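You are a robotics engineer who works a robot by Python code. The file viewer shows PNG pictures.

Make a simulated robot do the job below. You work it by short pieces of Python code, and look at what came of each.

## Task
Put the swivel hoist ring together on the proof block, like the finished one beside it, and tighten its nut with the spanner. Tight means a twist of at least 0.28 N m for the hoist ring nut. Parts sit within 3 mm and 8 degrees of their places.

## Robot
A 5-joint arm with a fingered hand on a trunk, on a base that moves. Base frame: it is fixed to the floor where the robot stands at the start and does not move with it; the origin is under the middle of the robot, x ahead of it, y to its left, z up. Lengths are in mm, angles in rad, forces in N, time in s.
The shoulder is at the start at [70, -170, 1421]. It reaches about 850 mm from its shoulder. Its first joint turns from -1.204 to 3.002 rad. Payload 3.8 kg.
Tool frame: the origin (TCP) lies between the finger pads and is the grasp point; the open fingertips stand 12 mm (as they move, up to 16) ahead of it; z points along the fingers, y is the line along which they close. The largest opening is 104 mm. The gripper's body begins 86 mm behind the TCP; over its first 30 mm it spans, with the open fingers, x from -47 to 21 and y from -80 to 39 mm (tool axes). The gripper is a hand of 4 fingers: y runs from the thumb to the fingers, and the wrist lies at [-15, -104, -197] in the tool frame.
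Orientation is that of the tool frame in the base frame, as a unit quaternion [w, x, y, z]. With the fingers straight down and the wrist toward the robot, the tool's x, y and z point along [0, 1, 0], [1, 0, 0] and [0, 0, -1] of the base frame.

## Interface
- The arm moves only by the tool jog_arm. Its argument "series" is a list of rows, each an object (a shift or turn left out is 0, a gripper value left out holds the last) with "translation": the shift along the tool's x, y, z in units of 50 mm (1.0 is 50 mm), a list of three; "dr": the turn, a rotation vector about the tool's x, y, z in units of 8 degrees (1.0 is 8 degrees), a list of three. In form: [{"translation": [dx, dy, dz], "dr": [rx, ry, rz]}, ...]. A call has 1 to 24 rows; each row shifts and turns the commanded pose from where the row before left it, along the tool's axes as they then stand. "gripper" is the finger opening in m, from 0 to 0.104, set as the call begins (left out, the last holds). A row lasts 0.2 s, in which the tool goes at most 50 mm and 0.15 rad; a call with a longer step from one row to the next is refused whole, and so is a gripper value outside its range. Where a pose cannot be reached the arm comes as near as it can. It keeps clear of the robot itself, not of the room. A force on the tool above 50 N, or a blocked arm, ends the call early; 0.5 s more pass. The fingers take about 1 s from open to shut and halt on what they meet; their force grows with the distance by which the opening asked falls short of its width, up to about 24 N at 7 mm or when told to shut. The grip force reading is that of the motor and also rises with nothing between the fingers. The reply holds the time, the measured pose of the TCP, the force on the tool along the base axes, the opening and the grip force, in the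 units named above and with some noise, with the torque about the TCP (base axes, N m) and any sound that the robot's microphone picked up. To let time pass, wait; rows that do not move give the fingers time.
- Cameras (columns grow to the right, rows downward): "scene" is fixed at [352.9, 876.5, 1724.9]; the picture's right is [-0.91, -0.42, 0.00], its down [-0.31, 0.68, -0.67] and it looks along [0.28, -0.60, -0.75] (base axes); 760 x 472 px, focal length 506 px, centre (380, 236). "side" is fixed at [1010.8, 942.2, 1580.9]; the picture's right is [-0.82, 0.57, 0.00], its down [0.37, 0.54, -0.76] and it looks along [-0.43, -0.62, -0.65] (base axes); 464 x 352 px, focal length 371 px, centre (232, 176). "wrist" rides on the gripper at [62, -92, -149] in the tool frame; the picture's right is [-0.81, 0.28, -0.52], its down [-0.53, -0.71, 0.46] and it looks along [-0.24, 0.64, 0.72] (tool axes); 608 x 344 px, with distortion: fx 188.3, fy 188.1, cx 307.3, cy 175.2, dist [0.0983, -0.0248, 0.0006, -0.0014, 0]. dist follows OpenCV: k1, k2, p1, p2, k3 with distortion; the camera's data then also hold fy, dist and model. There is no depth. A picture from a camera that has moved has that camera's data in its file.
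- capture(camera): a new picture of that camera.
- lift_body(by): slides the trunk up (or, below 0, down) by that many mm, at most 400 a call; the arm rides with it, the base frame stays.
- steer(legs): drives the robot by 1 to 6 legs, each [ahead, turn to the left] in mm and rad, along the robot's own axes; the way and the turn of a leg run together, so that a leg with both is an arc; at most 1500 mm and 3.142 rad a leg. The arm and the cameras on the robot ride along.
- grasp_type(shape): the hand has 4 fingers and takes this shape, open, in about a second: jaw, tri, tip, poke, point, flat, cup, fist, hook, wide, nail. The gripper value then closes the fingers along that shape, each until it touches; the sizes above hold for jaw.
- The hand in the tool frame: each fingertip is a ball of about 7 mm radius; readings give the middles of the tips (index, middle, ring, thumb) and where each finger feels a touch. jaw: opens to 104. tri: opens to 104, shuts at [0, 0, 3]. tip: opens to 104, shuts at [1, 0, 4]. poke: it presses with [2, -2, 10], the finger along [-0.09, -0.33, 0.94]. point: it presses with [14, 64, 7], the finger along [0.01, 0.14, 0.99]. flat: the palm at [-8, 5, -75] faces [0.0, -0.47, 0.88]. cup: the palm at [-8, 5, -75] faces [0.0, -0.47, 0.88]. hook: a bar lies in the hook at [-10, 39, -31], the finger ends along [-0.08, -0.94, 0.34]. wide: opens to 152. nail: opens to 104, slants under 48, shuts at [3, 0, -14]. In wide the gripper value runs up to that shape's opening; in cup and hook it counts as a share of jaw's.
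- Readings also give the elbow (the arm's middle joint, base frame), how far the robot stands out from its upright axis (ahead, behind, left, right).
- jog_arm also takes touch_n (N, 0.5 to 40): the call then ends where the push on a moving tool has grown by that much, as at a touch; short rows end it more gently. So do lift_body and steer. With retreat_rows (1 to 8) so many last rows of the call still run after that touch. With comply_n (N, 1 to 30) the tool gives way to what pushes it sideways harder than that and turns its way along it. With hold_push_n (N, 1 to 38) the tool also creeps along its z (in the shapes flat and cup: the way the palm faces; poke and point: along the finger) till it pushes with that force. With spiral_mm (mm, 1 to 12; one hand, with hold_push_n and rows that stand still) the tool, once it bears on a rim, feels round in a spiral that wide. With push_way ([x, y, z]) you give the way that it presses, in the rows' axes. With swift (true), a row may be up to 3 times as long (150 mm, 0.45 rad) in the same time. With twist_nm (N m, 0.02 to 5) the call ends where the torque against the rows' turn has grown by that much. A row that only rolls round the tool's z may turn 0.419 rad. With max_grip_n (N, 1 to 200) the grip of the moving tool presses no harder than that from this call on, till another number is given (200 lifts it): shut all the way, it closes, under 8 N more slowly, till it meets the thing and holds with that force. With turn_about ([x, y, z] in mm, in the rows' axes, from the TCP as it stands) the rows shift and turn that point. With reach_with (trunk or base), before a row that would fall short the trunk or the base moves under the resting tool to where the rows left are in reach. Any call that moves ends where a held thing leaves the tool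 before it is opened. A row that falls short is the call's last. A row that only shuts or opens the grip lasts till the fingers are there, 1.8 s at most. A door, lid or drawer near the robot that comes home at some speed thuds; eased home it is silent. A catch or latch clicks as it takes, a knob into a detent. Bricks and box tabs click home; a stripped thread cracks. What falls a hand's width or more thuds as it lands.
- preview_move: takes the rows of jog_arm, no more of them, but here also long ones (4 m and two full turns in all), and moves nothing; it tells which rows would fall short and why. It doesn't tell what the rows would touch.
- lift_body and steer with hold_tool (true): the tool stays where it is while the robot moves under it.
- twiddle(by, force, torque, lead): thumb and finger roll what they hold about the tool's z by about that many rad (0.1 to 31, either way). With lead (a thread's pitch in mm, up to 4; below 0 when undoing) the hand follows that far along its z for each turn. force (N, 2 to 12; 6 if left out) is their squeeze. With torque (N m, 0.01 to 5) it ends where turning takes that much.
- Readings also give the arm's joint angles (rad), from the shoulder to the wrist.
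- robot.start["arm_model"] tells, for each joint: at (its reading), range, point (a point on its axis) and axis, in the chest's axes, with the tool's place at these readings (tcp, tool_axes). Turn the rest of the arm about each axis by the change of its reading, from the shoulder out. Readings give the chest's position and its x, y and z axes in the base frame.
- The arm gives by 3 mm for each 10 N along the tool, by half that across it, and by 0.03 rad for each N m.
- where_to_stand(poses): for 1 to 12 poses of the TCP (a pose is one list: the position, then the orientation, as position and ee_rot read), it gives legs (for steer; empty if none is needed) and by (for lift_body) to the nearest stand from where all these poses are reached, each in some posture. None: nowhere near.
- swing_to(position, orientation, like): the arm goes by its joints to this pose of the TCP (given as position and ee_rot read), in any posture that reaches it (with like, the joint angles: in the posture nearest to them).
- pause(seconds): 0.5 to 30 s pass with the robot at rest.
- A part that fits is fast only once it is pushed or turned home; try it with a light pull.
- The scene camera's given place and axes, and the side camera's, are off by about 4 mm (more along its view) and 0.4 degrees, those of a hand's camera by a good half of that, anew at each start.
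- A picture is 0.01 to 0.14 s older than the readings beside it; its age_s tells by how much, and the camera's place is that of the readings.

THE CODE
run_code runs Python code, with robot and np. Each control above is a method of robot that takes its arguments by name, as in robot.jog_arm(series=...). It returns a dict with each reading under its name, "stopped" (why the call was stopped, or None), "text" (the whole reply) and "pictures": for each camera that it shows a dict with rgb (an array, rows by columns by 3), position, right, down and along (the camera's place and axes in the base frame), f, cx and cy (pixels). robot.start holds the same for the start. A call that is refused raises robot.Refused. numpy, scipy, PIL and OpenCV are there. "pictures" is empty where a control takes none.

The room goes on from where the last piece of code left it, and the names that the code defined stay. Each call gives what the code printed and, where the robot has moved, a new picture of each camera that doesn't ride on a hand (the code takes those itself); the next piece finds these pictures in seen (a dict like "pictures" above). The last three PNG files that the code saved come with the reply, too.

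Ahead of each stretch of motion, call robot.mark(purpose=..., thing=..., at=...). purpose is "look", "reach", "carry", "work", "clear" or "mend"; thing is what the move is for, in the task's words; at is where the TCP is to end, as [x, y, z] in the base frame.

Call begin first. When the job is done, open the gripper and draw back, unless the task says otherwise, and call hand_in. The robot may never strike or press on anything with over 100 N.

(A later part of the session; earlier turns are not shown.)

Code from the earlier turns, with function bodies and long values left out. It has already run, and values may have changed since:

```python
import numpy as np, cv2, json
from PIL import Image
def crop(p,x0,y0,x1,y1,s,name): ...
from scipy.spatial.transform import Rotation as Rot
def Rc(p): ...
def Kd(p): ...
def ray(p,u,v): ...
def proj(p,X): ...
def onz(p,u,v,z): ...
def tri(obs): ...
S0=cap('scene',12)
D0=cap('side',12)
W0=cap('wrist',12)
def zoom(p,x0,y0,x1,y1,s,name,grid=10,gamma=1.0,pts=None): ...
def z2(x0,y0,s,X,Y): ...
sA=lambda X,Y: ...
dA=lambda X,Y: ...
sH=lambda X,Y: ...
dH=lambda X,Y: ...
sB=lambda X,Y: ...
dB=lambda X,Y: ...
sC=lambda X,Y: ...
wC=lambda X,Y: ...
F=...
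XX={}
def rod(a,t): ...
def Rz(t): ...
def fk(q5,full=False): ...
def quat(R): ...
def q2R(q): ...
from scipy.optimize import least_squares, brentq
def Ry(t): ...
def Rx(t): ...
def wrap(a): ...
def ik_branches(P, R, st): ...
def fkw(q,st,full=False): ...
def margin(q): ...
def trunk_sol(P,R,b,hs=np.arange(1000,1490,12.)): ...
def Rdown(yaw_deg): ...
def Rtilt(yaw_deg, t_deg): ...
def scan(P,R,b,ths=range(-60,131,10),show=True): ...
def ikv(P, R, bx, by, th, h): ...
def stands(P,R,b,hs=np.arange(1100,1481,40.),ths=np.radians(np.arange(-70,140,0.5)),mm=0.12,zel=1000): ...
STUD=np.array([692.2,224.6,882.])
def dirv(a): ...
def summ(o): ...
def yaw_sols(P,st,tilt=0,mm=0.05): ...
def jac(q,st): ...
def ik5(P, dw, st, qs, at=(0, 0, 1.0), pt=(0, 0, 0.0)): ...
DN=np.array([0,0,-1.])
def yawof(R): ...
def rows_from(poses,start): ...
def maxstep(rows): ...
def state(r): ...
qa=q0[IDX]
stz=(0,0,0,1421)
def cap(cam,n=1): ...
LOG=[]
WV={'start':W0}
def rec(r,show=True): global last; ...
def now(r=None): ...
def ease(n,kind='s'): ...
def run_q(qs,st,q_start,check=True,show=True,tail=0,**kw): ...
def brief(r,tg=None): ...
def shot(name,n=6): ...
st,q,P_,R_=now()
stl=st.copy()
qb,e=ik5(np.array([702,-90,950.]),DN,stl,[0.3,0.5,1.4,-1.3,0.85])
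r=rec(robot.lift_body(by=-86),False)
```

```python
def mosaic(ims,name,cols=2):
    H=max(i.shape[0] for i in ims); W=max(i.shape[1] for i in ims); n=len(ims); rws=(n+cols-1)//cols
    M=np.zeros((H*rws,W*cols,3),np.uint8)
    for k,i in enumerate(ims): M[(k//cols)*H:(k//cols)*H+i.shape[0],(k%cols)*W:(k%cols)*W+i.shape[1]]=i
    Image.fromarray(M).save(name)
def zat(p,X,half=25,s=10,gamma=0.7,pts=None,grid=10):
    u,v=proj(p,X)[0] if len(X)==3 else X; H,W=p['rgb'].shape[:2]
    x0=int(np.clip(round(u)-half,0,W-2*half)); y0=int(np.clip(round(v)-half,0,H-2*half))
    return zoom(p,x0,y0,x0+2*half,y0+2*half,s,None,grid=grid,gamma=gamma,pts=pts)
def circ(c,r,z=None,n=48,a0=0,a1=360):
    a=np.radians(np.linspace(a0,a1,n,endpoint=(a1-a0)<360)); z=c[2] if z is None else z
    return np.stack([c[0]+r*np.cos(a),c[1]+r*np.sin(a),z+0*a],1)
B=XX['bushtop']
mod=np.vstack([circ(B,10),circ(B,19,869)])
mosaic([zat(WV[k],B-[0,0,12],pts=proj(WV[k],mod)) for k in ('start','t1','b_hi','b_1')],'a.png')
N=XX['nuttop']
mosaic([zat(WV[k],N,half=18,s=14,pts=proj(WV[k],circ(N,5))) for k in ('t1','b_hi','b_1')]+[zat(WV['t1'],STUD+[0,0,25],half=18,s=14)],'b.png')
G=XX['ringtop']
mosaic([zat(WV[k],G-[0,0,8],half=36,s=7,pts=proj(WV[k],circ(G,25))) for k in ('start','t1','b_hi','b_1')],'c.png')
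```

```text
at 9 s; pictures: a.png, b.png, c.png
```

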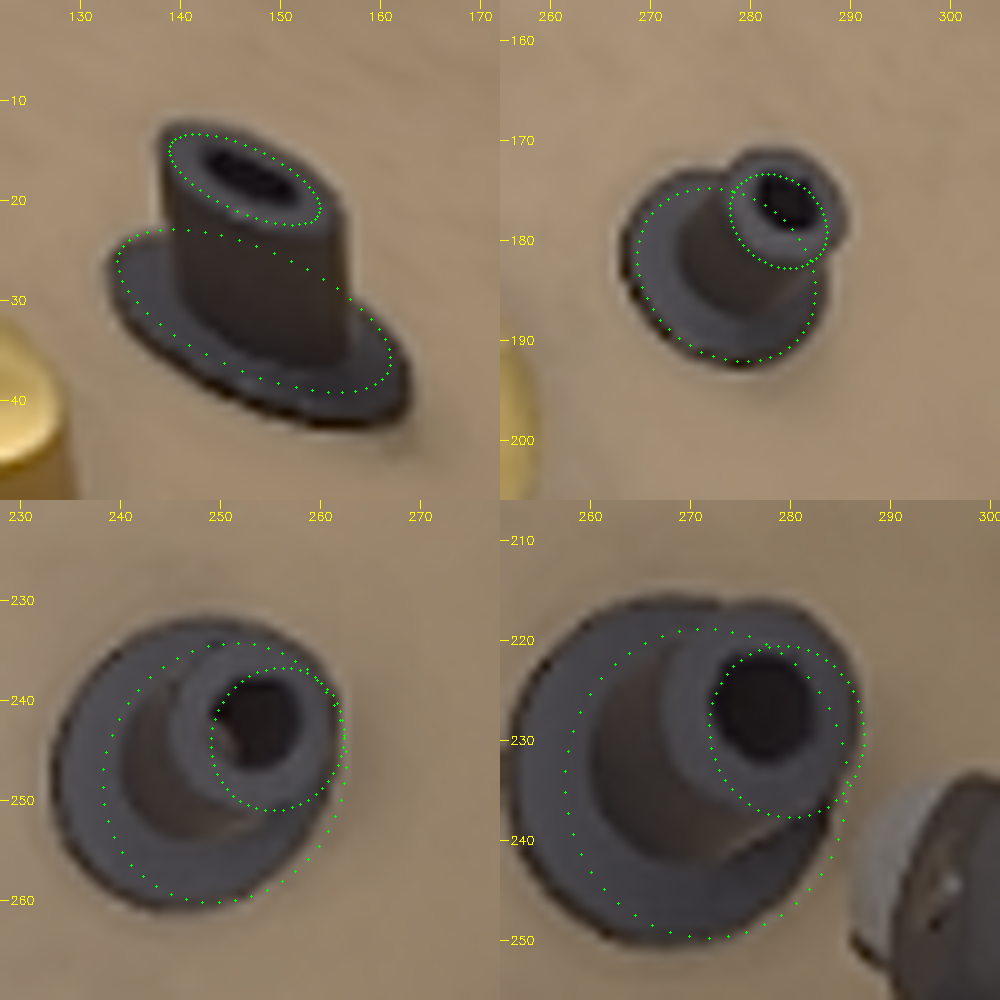

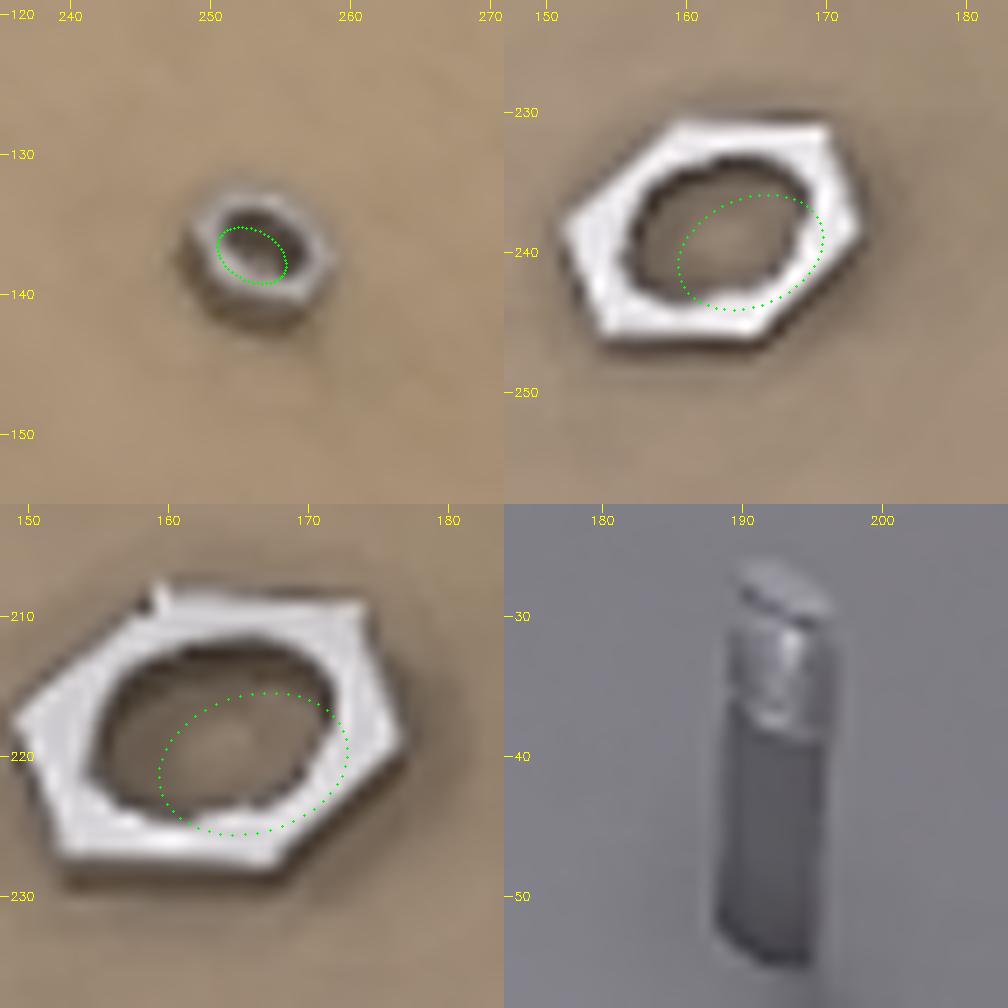

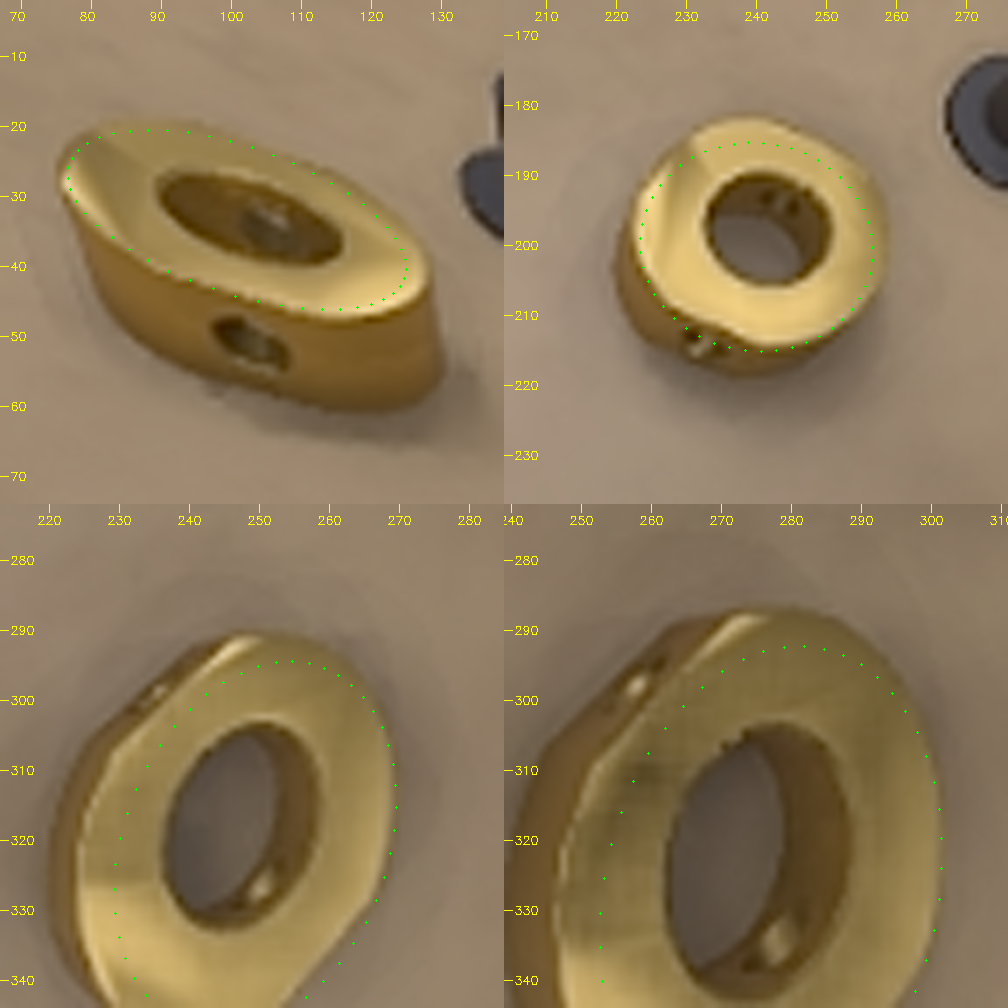

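```python
from scipy.ndimage import map_coordinates
CAL={'W':np.zeros(6),'S':np.zeros(6),'D':np.zeros(6)}
def ctype(p): return 'W' if 'dist' in p else ('S' if p['f']>450 else 'D')
def cor(p,c=None):
    c=CAL[ctype(p)] if c is None else c
    R=Rc(p); o=dict(p); o['position']=np.array(p['position'])+R.T@c[:3]
    R2=Rot.from_rotvec(c[3:]/1000).as_matrix().T@R
    o['right'],o['down'],o['along']=R2
    return o
def fproj(p,X):
    c=(np.atleast_2d(X)-p['position'])@np.array([p['right'],p['down'],p['along']]).T
    x=c[:,0]/c[:,2]; y=c[:,1]/c[:,2]
    if 'dist' in p:
        k1,k2,p1,p2,k3=p['dist']; r2=x*x+y*y; g=1+k1*r2+k2*r2*r2
        x,y=x*g+2*p1*x*y+p2*(r2+2*x*x), y*g+p1*(r2+2*y*y)+2*p2*x*y
    return np.stack([p['f']*x+p['cx'],p.get('fy',p['f'])*y+p['cy']],1)
def edges(p,uv,nrm,w=2.0,thr=4):
    s=np.arange(-w-0.5,w+0.51,0.125); img=p['f32']; H,W=img.shape[:2]
    xs=uv[:,0,None]+nrm[:,0,None]*s-0.5; ys=uv[:,1,None]+nrm[:,1,None]*s-0.5
    if 'spl' not in p:
        from scipy.ndimage import spline_filter
        p['spl']=[spline_filter(img[...,c],3) for c in range(3)]
    pr=np.stack([map_coordinates(p['spl'][c],[ys,xs],order=3,prefilter=False,mode='nearest') for c in range(3)],-1)
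    g=np.linalg.norm(pr[:,8:]-pr[:,:-8],axis=-1); sc=s[4:-4]
    k=g.argmax(1); ok=(k>0)&(k<len(sc)-1)&(g.max(1)>thr)&(uv[:,0]>3)&(uv[:,0]<W-3)&(uv[:,1]>3)&(uv[:,1]<H-3)
    return uv+nrm*sc[k][:,None],ok
def normals(uv):
    t=np.gradient(uv,axis=0); t/=np.linalg.norm(t,axis=1,keepdims=True)+1e-9; return np.stack([t[:,1],-t[:,0]],1)
VIEW=dict(S=S0,D=D0); 
def V(k): return VIEW[k] if k in VIEW else WV[k]
# point observations
OBS={k:{('start' if c=='W' else c):uv for c,uv in o.items()} for k,o in F.items()}
OBS['bushtop'].update(t1=(283.8,176.0),b_hi=(253.7,242.4),b_1=(277.3,226.9))
OBS['nuttop'].update(t1=(235+262/14,119+245/14),b_hi=(147+(716-504)/14,222+230/14),b_1=(148+213/14,202+(728-504)/14))
OBS['ringtop'].update(t1=(204+(769-504)/7,165+228/7),b_hi=(213+242/7,272+(826-504)/7),b_1=(239+(758-504)/7,272+(862-504)/7))
OBS['studtop'].update(t1=(173+(787-504)/14,22+(587-504)/14))
mosaic([zat(WV[k],XX[h],half=18,s=10) for k,h in (('t1','h1'),('t1','h2'),('t1','h4'),('b_hi','h1'),('b_1','h1'))],'a.png',3)
def BA(OBS,X0,fixed_sig=(4,7),verbose=True):
    names=list(OBS)
    def f(x):
        C={'W':x[:6],'S':x[6:12],'D':x[12:18]}; res=[x[:3]/2.3,x[3:6]/4.5,x[6:9]/5,x[9:12]/7,x[12:15]/5,x[15:18]/7]
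        cv={}
        for i,k in enumerate(names):
            for v,uv in OBS[k].items():
                if v not in cv: cv[v]=cor(V(v),C[ctype(V(v))])
                res.append((fproj(cv[v],x[18+3*i:21+3*i])[0]-uv)/0.3)
        return np.concatenate(res)
    s=least_squares(f,np.r_[CAL['W'],CAL['S'],CAL['D'],np.concatenate([X0[k] for k in names])],loss='soft_l1')
    x=s.x; CAL['W'],CAL['S'],CAL['D']=x[:6],x[6:12],x[12:18]
    cov=np.linalg.inv(s.jac.T@s.jac); sd=np.sqrt(np.diag(cov))
    print(CAL,'sdW',sd[:6])
    for i,k in enumerate(names):
        X0[k]=x[18+3*i:21+3*i]
        if verbose: print(k,X0[k],'sd',sd[18+3*i:21+3*i],{v:np.round(fproj(cor(V(v)),X0[k])[0]-uv,1).tolist() for v,uv in OBS[k].items()})
BA(OBS,XX)
```

```text
{'W': array([-0.46,  0.09, -0.47,  5.52, -1.9 , -0.1 ]), 'S': array([ 0.11,  2.63,  3.07, -2.83, -2.97, -6.12]), 'D': array([ 1.84, -0.39, -7.07,  0.08, -3.08,  0.49])} sdW [1.58 1.22 1.76 2.06 2.47 1.34]
h1 [804.33 118.22 882.73] sd [1.12 1.88 2.94] {'S': [0.0, -0.1], 'D': [0.1, 0.1]}
h2 [584.67 116.16 881.69] sd [0.94 1.93 2.93] {'S': [-0.0, 0.0], 'D': [-0.0, -0.0]}
h3 [583.29 336.39 881.32] sd [1.25 2.04 2.94] {'S': [0.0, -0.0], 'D': [0.0, 0.1]}
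h4 [803.47 338.37 882.47] sd [1.4  1.97 2.94] {'S': [0.0, -0.1], 'D': [0.1, 0.1]}
c3 [569.1  349.74 878.57] sd [1.3  2.1  3.01] {'S': [-0.0, 0.1], 'D': [-0.1, -0.1]}
c3b [569.44 349.4  861.53] sd [1.32 2.08 3.01] {'S': [0.0, -0.0], 'D': [0.0, 0.0]}
c4 [816.72 352.37 878.88] sd [1.51 2.06 3.1 ] {'S': [-0.0, 0.3], 'D': [-0.2, -0.2]}
c4b [816.62 352.74 864.28] sd [1.48 2.01 3.01] {'S': [-0.0, 0.1], 'D': [-0.1, -0.1]}
studtop [693.51 227.72 930.59] sd [0.78 1.21 2.45] {'S': [0.1, 0.1], 'D': [0.1, -0.0], 't1': [0.1, -0.0]}
studbase [694.04 227.22 881.25] sd [1.02 1.84 2.85] {'S': [0.0, -0.0], 'D': [0.0, 0.0]}
bushtop [705.52 -84.8  893.01] sd [0.54 0.65 2.42] {'S': [-0.0, -0.2], 'D': [-0.0, -0.0], 'start': [0.1, -0.1], 't1': [-0.2, 0.3], 'b_hi': [-0.0, 0.0], 'b_1': [-0.1, -0.0]}
ringtop [617.82 -86.64 886.89] sd [0.53 0.63 2.37] {'S': [0.0, 0.1], 'D': [-0.0, 0.1], 'start': [-0.2, 0.0], 't1': [-0.1, -0.0], 'b_hi': [0.3, 0.2], 'b_1': [-0.0, -0.3]}
nuttop [714.88  24.43 871.07] sd [0.58 0.78 2.52] {'S': [-0.1, 0.1], 'D': [-0.1, -0.1], 't1': [0.2, -0.0], 'b_hi': [0.1, 0.0], 'b_1': [-0.1, 0.1]}
peg [812.71 461.51 884.88] sd [1.65 2.23 3.07] {'S': [0.0, -0.1], 'D': [0.1, 0.1]}
pin1 [812.09 518.06 906.49] sd [1.74 2.36 3.08] {'S': [-0.0, 0.1], 'D': [-0.0, -0.1]}
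pin2 [811.97 552.83 906.24] sd [1.81 2.46 3.13] {'S': [-0.0, 0.1], 'D': [-0.0, -0.0]}
p1 [847.99 427.47 864.24] sd [1.72 2.19 3.13] {'S': [-0.0, 0.2], 'D': [-0.1, -0.1]}
p2 [778.09 427.93 864.7 ] sd [1.55 2.17 3.1 ] {'S': [0.0, -0.2], 'D': [0.1, 0.2]}
p3 [777.03 568.03 865.37] sd [1.86 2.55 3.33] {'S': [0.0, -0.3], 'D': [0.2, 0.2]}
p4 [846.86 568.8  865.24] sd [1.99 2.54 3.3 ] {'S': [-0.0, 0.0], 'D': [-0.0, -0.0]}
b3 [792.84 567.25 882.75] sd [1.83 2.51 3.19] {'S': [-0.0, 0.0], 'D': [-0.0, -0.0]}
b4 [831.19 567.97 884.32] sd [1.92 2.52 3.23] {'S': [-0.0, 0.0], 'D': [-0.0, -0.0]}
eye1 [704.46 612.08 883.18] sd [1.82 2.66 3.29] {'S': [0.0, -0.2], 'D': [0.2, 0.2]}
eye2 [697.   681.1  881.11] sd [1.97 2.89 3.39] {'S': [-0.0, 0.1], 'D': [-0.1, -0.1]}
at 9 s; pictures: a.png
```

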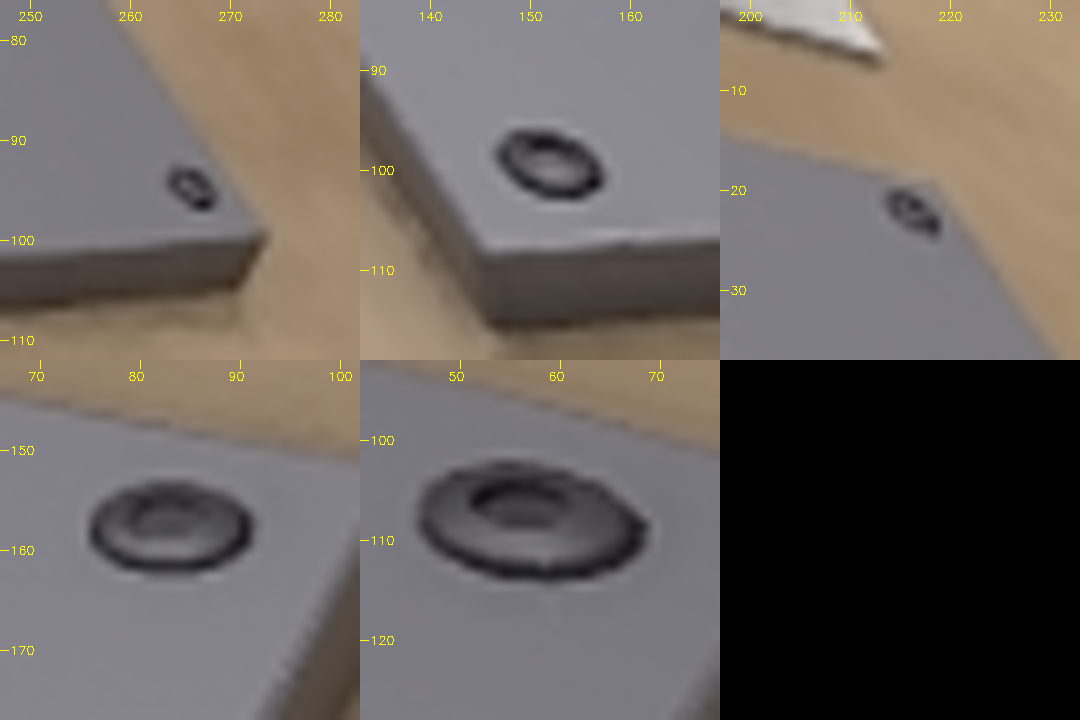

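```python
OBS['h1'].update(t1=(266.2,94.9),b_hi=(83.2,157.7),b_1=(57.3,108.1)); OBS['h2'].update(t1=(152.1,99.5)); OBS['h4'].update(t1=(216.4,22.3))
OBS['c2']=dict(t1=(133+(487-360)/10,83+25.2),S=sA(1103,281),D=dA(645,280)); XX['c2']=np.array([569,101,880.])
OBS['c2b']=dict(t1=(133+(497-360)/10,83+33.0),S=sA(1098,312)); XX['c2b']=np.array([569,101,865.])
OBS['c1']=dict(t1=(247+26.9,76+23.4),S=sA(424,60),D=dA(50,515)); XX['c1']=np.array([819,101,880.])
BA(OBS,XX,verbose=False)
for k in ('h1','h2','h3','h4','c1','c2','c2b','c3','c3b','c4','c4b','studtop','studbase','bushtop','ringtop','nuttop','p1','p3'): print(k,XX[k])
def fit(curves,x0,ws=(2.5,1.5,1.0),prior=None,thr=4,ret=False):
    # curves: list of (view, fn(x)->Nx3)
    x=np.array(x0,float); cv=[cor(V(v)) if isinstance(v,str) else v for v,_ in curves]
    raw=[V(v) if isinstance(v,str) else v for v,_ in curves]
    for w in ws:
        data=[]
        for (v,fn),c,p in zip(curves,cv,raw):
            uv=fproj(c,fn(x)); n=normals(uv); e,ok=edges(p,uv,n,w,thr); data.append((e,n,ok))
        def f(y):
            r=[(((fproj(c,fn(y))-e)*n).sum(1))[ok] for (v,fn),c,(e,n,ok) in zip(curves,cv,data)]
            if prior is not None: r.append(np.atleast_1d(prior(y)))
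            return np.concatenate(r)
        s=least_squares(f,x,loss='cauchy',f_scale=0.3); x=s.x
    r=f(x); print('fit',x,'n',len(r),'med',np.median(np.abs(r)).round(2))
    return x
def camang(v,c): 
    p=V(v) if isinstance(v,str) else v
    return np.degrees(np.arctan2(p['position'][1]-c[1],p['position'][0]-c[0]))
B=XX['bushtop']; cur=[]
for v in ('start','t1','b_hi','b_1'):
    a=camang(v,B)
    cur+=[(v,lambda x:circ(x[:3],x[3])),(v,lambda x,a=a:circ(x[:3],x[4],a0=a+120,a1=a+240,n=20)),(v,lambda x,a=a:circ(x[:3],x[4],a0=a-80,a1=a+80,n=20)),
          (v,lambda x,a=a:circ(x[:3],x[5],x[6],a0=a-80,a1=a+80,n=30)),(v,lambda x,a=a:circ(x[:3],x[4],x[7],a0=a-70,a1=a+70,n=20))]
xb=fit(cur,[*B,6.5,12,21,864,867])
mod=np.vstack([circ(xb,xb[3]),circ(xb,xb[4]),circ(xb,xb[5],xb[6]),circ(xb,xb[4],xb[7])])
mosaic([zat(WV[k],B-[0,0,12],pts=fproj(cor(WV[k]),mod)) for k in ('start','t1','b_hi','b_1')],'a.png')
def ringo(c,R,F,phi,z,a0=0,a1=360,n=72):
    a=np.radians(np.linspace(a0,a1,n)); r=np.minimum(R,F/np.maximum(np.abs(np.cos(a-np.radians(phi))),1e-3))
    return np.stack([c[0]+r*np.cos(a),c[1]+r*np.sin(a),z+0*a],1)
def hcirc(c,phi,off,z,r,n=24,a0=0,a1=360):
    a=np.radians(np.linspace(a0,a1,n)); u=dirv(phi); t=dirv(phi+90)
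    return np.array([c[0],c[1],z])+off*u+r*np.cos(a)[:,None]*t+r*np.sin(a)[:,None]*np.array([0,0,1.])
G=XX['ringtop']; cur=[]
for v in ('start','t1','b_hi','b_1'):
    a=camang(v,G)
    cur+=[(v,lambda x:circ(x[:3],x[3])),(v,lambda x:ringo(x,x[4],x[5],x[6],x[2])),(v,lambda x,a=a:ringo(x,x[4],x[5],x[6],x[7],a-70,a+70,30))]
cur+=[('start',lambda x:hcirc(x,x[6],-x[5],x[8],x[9]))]
xg=fit(cur,[*G,13,28,25.5,38,864,875,4.5])
mod=np.vstack([circ(xg,xg[3]),ringo(xg,*xg[4:7],xg[2]),ringo(xg,*xg[4:7],xg[7]),hcirc(xg,xg[6],-xg[5],xg[8],xg[9]),hcirc(xg,xg[6],xg[5],xg[8],xg[9])])
mosaic([zat(WV[k],G-[0,0,8],half=36,s=7,pts=fproj(cor(WV[k]),mod)) for k in ('start','t1','b_hi','b_1')],'b.png')
p=WV['b_1']; st,q,P_,R_=now()
tips=np.array(last['fingertips'])@R_.T+P_
zoom(p,270,150,350,270,8,'c.png',gamma=0.6,pts=fproj(cor(p),tips)); print(fproj(cor(p),tips))
```

```text
{'W': array([-0.85,  0.18, -0.68,  6.41, -0.62, -0.35]), 'S': array([ 0.28,  3.45,  2.18, -2.21, -3.39, -5.61]), 'D': array([ 1.8 , -0.52, -8.51, -0.  , -2.83,  0.09])} sdW [1.5  1.17 1.7  1.61 1.94 1.21]
h1 [804.71 118.51 882.95]
h2 [584.35 117.03 882.29]
h3 [583.34 336.99 881.66]
h4 [803.55 338.97 882.8 ]
c1 [819.18 105.02 881.62]
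c2 [570.51 102.87 880.32]
c2b [570.41 101.8  864.49]
c3 [569.15 350.37 878.92]
c3b [569.5  350.03 861.9 ]
c4 [816.96 352.84 879.12]
c4b [816.86 353.22 864.53]
studtop [693.61 228.03 930.72]
studbase [694.19 227.65 881.5 ]
bushtop [705.6  -84.68 893.14]
ringtop [617.91 -86.52 886.92]
nuttop [714.95  24.51 871.17]
p1 [848.25 427.99 864.48]
p3 [777.2  568.67 865.65]
fit [705.93 -84.92 892.91   6.7   12.73  21.8  863.09 868.08] n 541 med 0.14
fit [618.26 -86.88 886.96  14.09  27.66  25.47  35.79 862.11 874.81   5.73] n 552 med 0.23
[[305.11 186.65]
 [317.49 194.54]
 [366.09 214.29]
 [293.31 245.29]]
at 9 s; pictures: a.png, b.png, c.png
```

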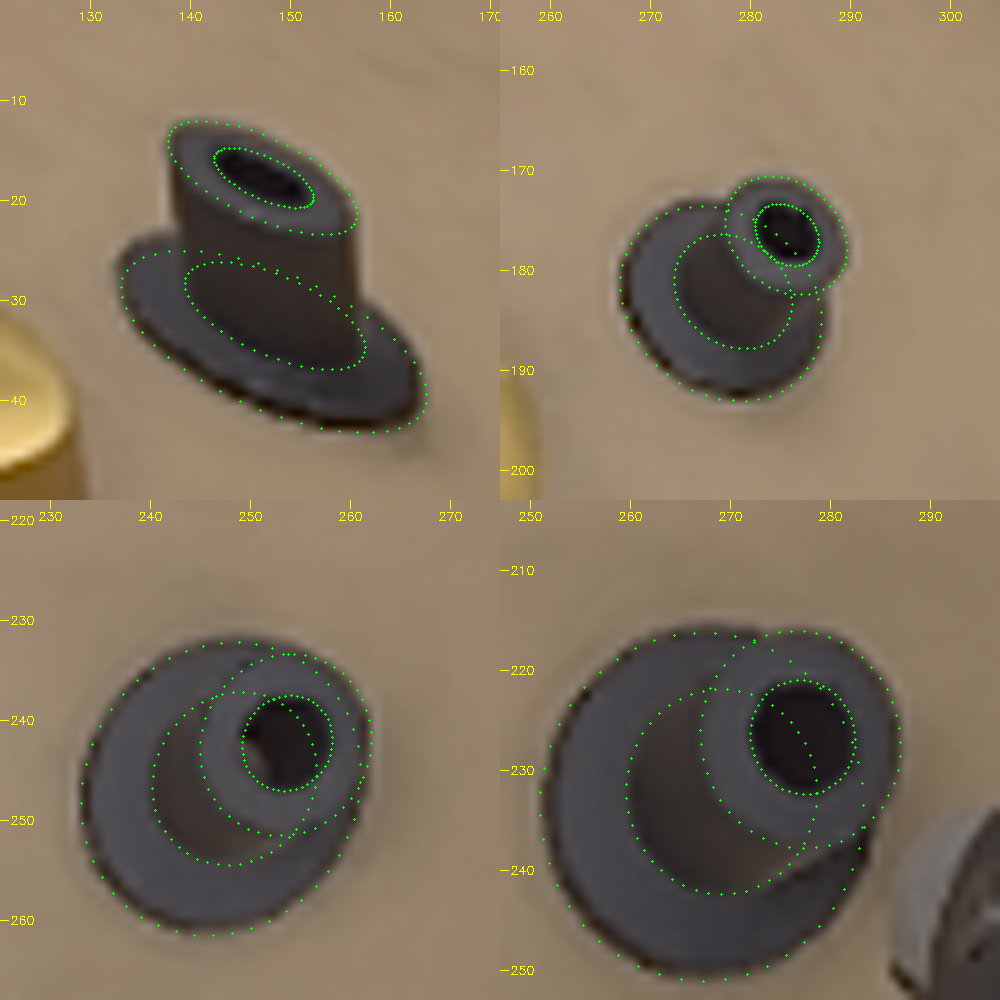

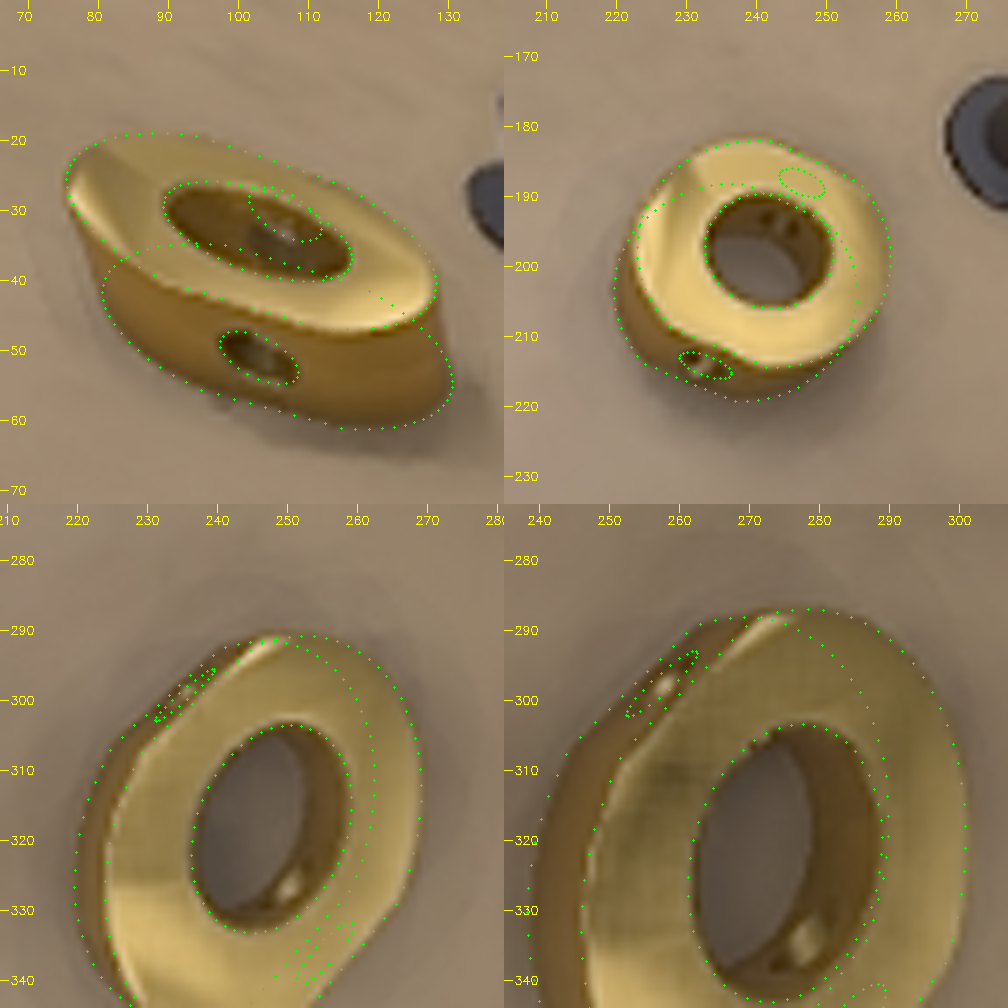

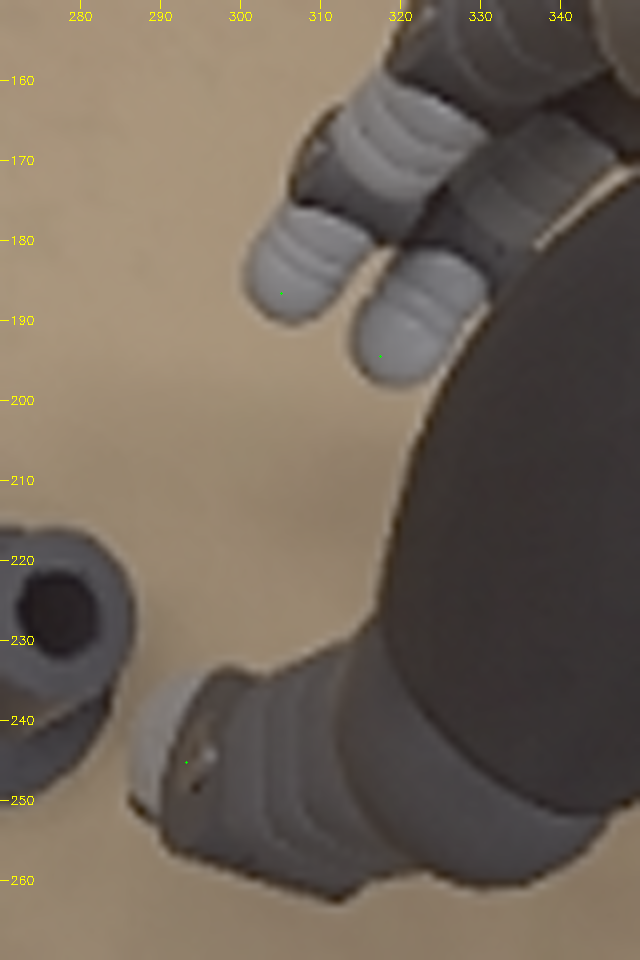

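```python
def line_q(pts,st,q,dw=DN,at=(0,0,1.),pt=(0,0,0.)):
    out=[]
    for i,P in enumerate(pts):
        d=dw[i] if np.ndim(dw)==2 else dw
        q,e=ik5(np.array(P,float),d,st,q,at,pt); assert e<0.05,('ik',P,e); out.append(q)
    return out
def seg(a,b,n,kind='s'): return [np.array(a,float)+(np.array(b,float)-a)*t for t in ease(n,kind)]
def goto(P,n,kind='s',dw=DN,at=(0,0,1.),pt=(0,0,0.),**kw):
    st,q,P0,R0_=now()
    return run_q(line_q(seg(P0+R0_@np.array(pt),P,n,kind),st,q,dw,at,pt),st,q,**kw)
def grip(w,n=1,**kw):
    r=rec(robot.jog_arm(series=[{'translation':[0,0,0]}]*n,gripper=w,**kw),False); brief(r); print('   tips',r['fingertips']); return r
st,q,P_,R_=now()
tgt=np.array([705.9,-84.9,888.])-R_[:,1]*0.7
pts=seg(P_,tgt+[0,0,25],3,'l')+seg(tgt+[0,0,25],tgt,4)
r=run_q(line_q(pts,st,q),st,q)
shot('b_2')
zoom(WV['b_2'],250,160,370,280,8,'a.png',gamma=0.6,pts=fproj(cor(WV['b_2']),np.vstack([circ(xb,xb[3]),circ(xb,xb[4]),circ(xb,xb[5],xb[6])])))
```

```text
t 10.8 P [706.9 -84.8 888.1] yaw -19.0 z [-0.003, 0.0, -1.0] F [0.0, 0.3, -0.1] T [0.03, 0.0, 0.0] grip 48.2/0.0 h 1336.5 stop None err [ 1.64 -0.19  0.1 ] [0.0, 0.003, -0.004]
   > joints allow a turn about the tool's z of: [0.0, 0.0]
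at 11 s; pictures: scene, side, a.png
```

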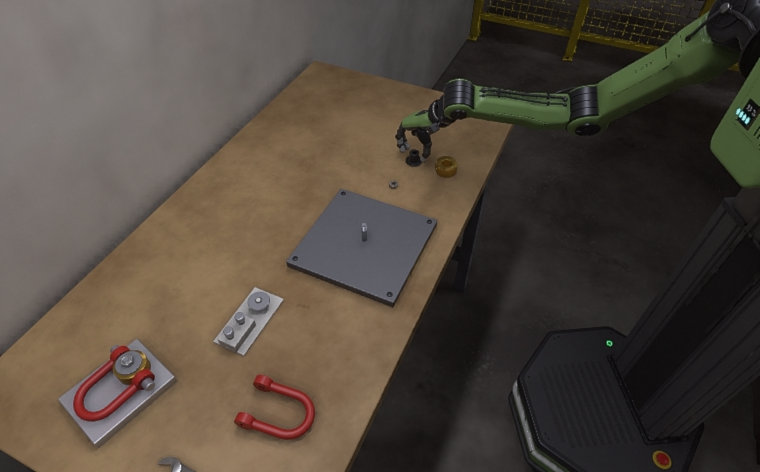

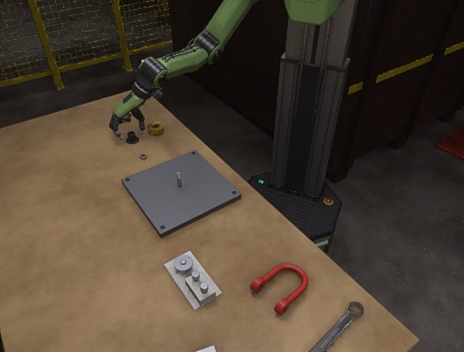

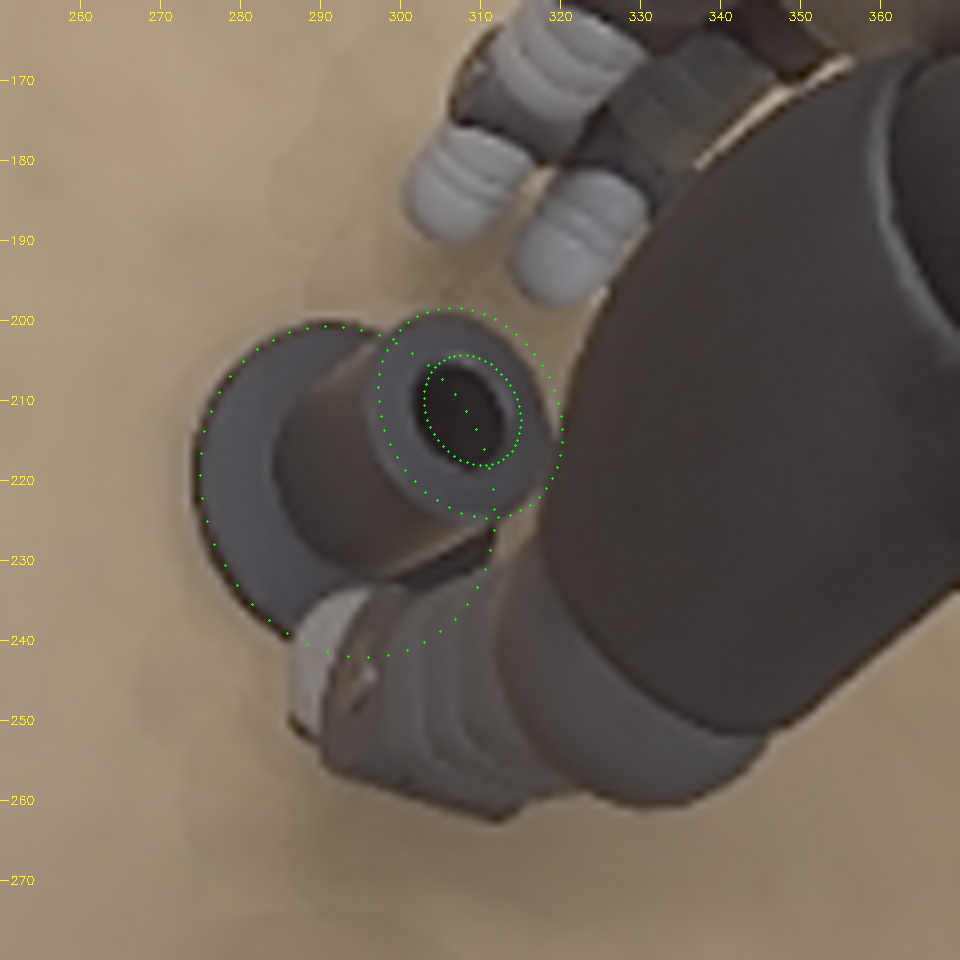

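```python
print(last['joint angles'],line_q(pts,st,q)[-1].round(3).tolist(),last['chest position'],last['chest axes'])
r=grip(0.0)
print(r['text'])
shot('b_3')
OBS['bushtop'].update(b_2=(307.5,211.6))
BA(OBS,XX,verbose=False); print(XX['bushtop'],XX['studtop'],XX['h1'],XX['ringtop'])
zoom(WV['b_3'],250,160,370,280,8,'a.png',gamma=0.6)
```

```text
[0.353, 0.478, 0.0, 1.367, 0.0, -1.278, 0.803] [0.348, 0.478, 1.369, -1.275, 0.803] [-1.0, -0.7, 1336.5] [[0.8582, 0.5134, 0.0], [-0.5134, 0.8582, 0.0002], [0.0002, -0.0002, 1.0]]
t 12.9 P [707.2 -84.8 888.2] yaw -19.0 z [0.0, 0.003, -1.0] F [-0.2, 0.6, -0.1] T [-0.02, -0.02, 0.0] grip 17.7/17.5 h 1336.5 stop None
   > mean force: [0.03, 0.23, 0.12]
   > touch: [[6.9, 10.2, 4.2], [-7.7, 9.8, 3.2], -, [0.6, -13.7, 2.9]]
   > joints allow a turn about the tool's z of: [0.0, 0.0]
   tips [[9.4, 13.9, 3.5], [-9.0, 13.9, 3.0], [-25.0, -6.7, -60.0], [-0.3, -18.8, 2.9]]
clock: 12.9
position: [707.2, -84.8, 888.2]
ee_rot: [-0.001, 0.814, 0.581, 0.001]
force: [-0.2, 0.6, -0.1]
mean force: [0.03, 0.23, 0.12]
ft_torque: [-0.02, -0.02, 0.0]
grip_width: 17.7
gripper_force: 17.5
shape: tri
fingertips: [[9.4, 13.9, 3.5], [-9.0, 13.9, 3.0], [-25.0, -6.7, -60.0], [-0.3, -18.8, 2.9]]
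touch: [[6.9, 10.2, 4.2], [-7.7, 9.8, 3.2], -, [0.6, -13.7, 2.9]]
joint angles: [0.354, 0.478, 0.0, 1.365, 0.0, -1.278, 0.803]
elbow: [340.6, -176.2, 1067.2]
joints allow a turn about the tool's z of: [0.0, 0.0]
trunk travel left (down, up): [-787.0, 153.0]
robot x, y, heading: [-3.1, -1.5, 0.54]
stands out: [604.0, 272.0, 309.0, 491.0]
chest position: [-1.0, -0.6, 1336.5]
chest axes: [[0.8582, 0.5134, 0.0], [-0.5134, 0.8582, 0.0002], [0.0001, -0.0001, 1.0]]
{'W': array([-0.8 , -0.02, -0.6 ,  5.42, -1.14, -0.61]), 'S': array([ 0.19,  3.52,  1.81, -2.51, -3.35, -5.92]), 'D': array([ 1.54, -0.09, -9.09,  0.06, -2.41, -0.37])} sdW [1.5  1.14 1.69 1.44 1.99 1.14]
[705.64 -84.51 892.45] [693.64 228.15 930.24] [804.86 118.71 882.52] [617.82 -86.56 886.66]
at 13 s; pictures: scene, side, a.png
```

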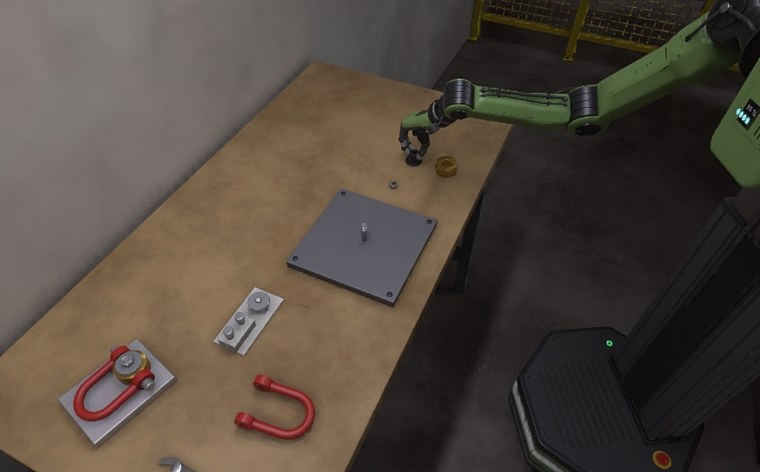

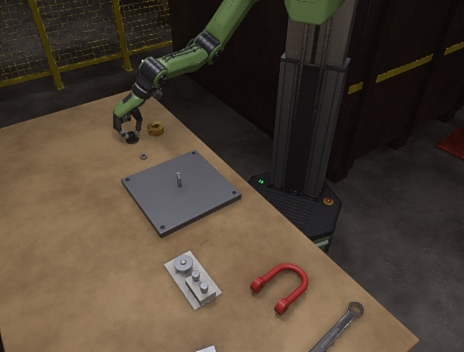

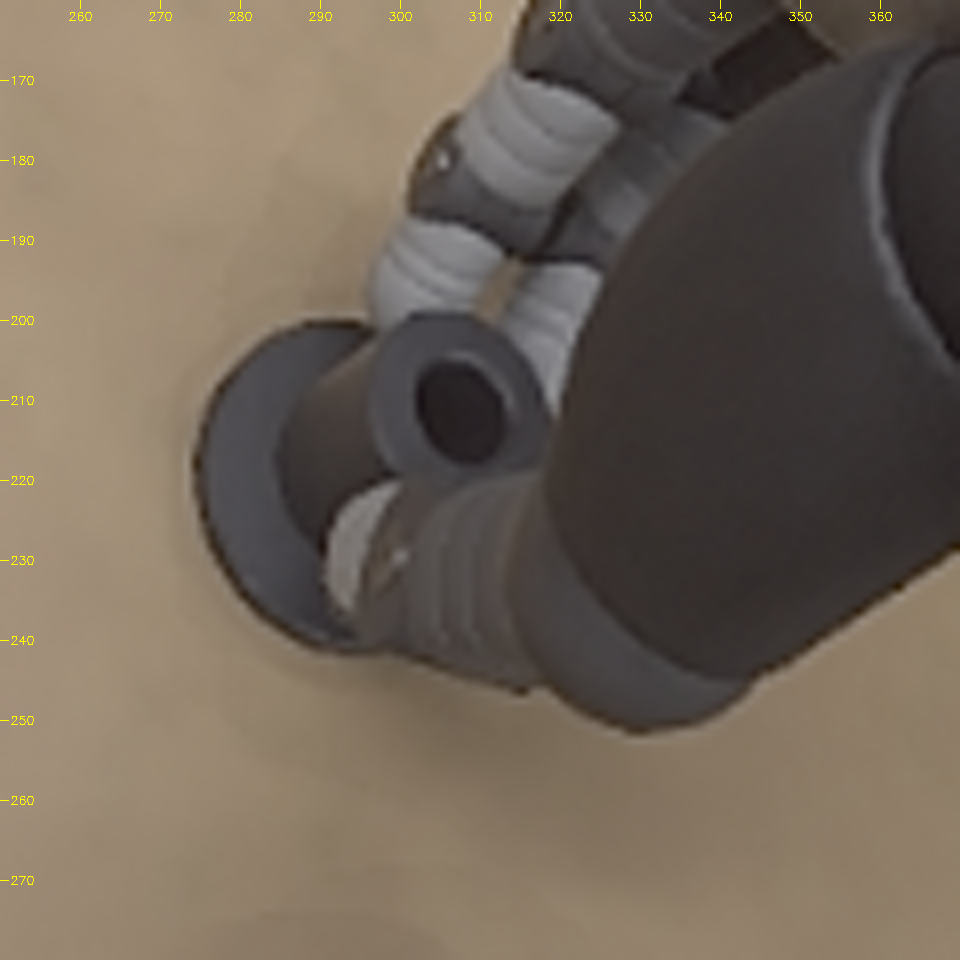

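```python
from scipy.special import comb
def bez(ctrl,n,kind='s'):
    C=np.array(ctrl,float); m=len(C)-1; t=np.linspace(0,1,400)
    Bz=sum(comb(m,i)*(t**i*(1-t)**(m-i))[:,None]*C[i] for i in range(m+1))
    L=np.r_[0,np.cumsum(np.linalg.norm(np.diff(Bz,axis=0),axis=1))]
    s=ease(n,kind)*L[-1]
    return [np.array([np.interp(x,L,Bz[:,k]) for k in range(3)]) for x in s]
robot.mark(purpose='carry',thing='bushing',at=[694,228,904])
st,q,P_,R_=now()
hb=np.array([0.0,-1.2,0])
SX=np.array([693.8,228.0])
pts=bez([P_+R_@hb,P_+[0,0,110],[SX[0],SX[1]-120,985],[SX[0],SX[1],968]],14)
r=run_q(line_q(pts,st,q,pt=hb),st,q); print(r['joint angles'],r['fingertips'])
p=shot('s_1')
zoom(p,0,0,608,344,2,'a.png',grid=50,gamma=0.7)
zoom(p,230,170,350,290,8,'b.png',gamma=0.6,pts=fproj(cor(p),np.vstack([circ([*SX,880],6),circ([*SX,915],6)])))
```

```text
t 16.1 P [694.3 229.9 968.2] yaw 30.1 z [-0.001, -0.002, -1.0] F [-0.4, 0.9, -2.0] T [0.01, 0.0, 0.01] grip 16.1/23.7 h 1336.4 stop None err [-0.54  1.3   0.2 ] [-0.002, 0.001, 0.0]
   > touch: [[6.7, 10.1, 4.2], [-8.3, 11.3, 2.8], -, [0.2, -13.3, 2.1]]
   > joints allow a turn about the tool's z of: [0.0, 0.0]
[0.77, 0.009, 0.0, 1.091, 0.0, -1.213, 0.009] [[9.0, 12.6, 3.8], [-9.0, 13.9, 3.0], [-25.9, -3.9, -65.6], [0.9, -16.7, 2.1]]
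at 16 s; pictures: scene, side, a.png, b.png
```

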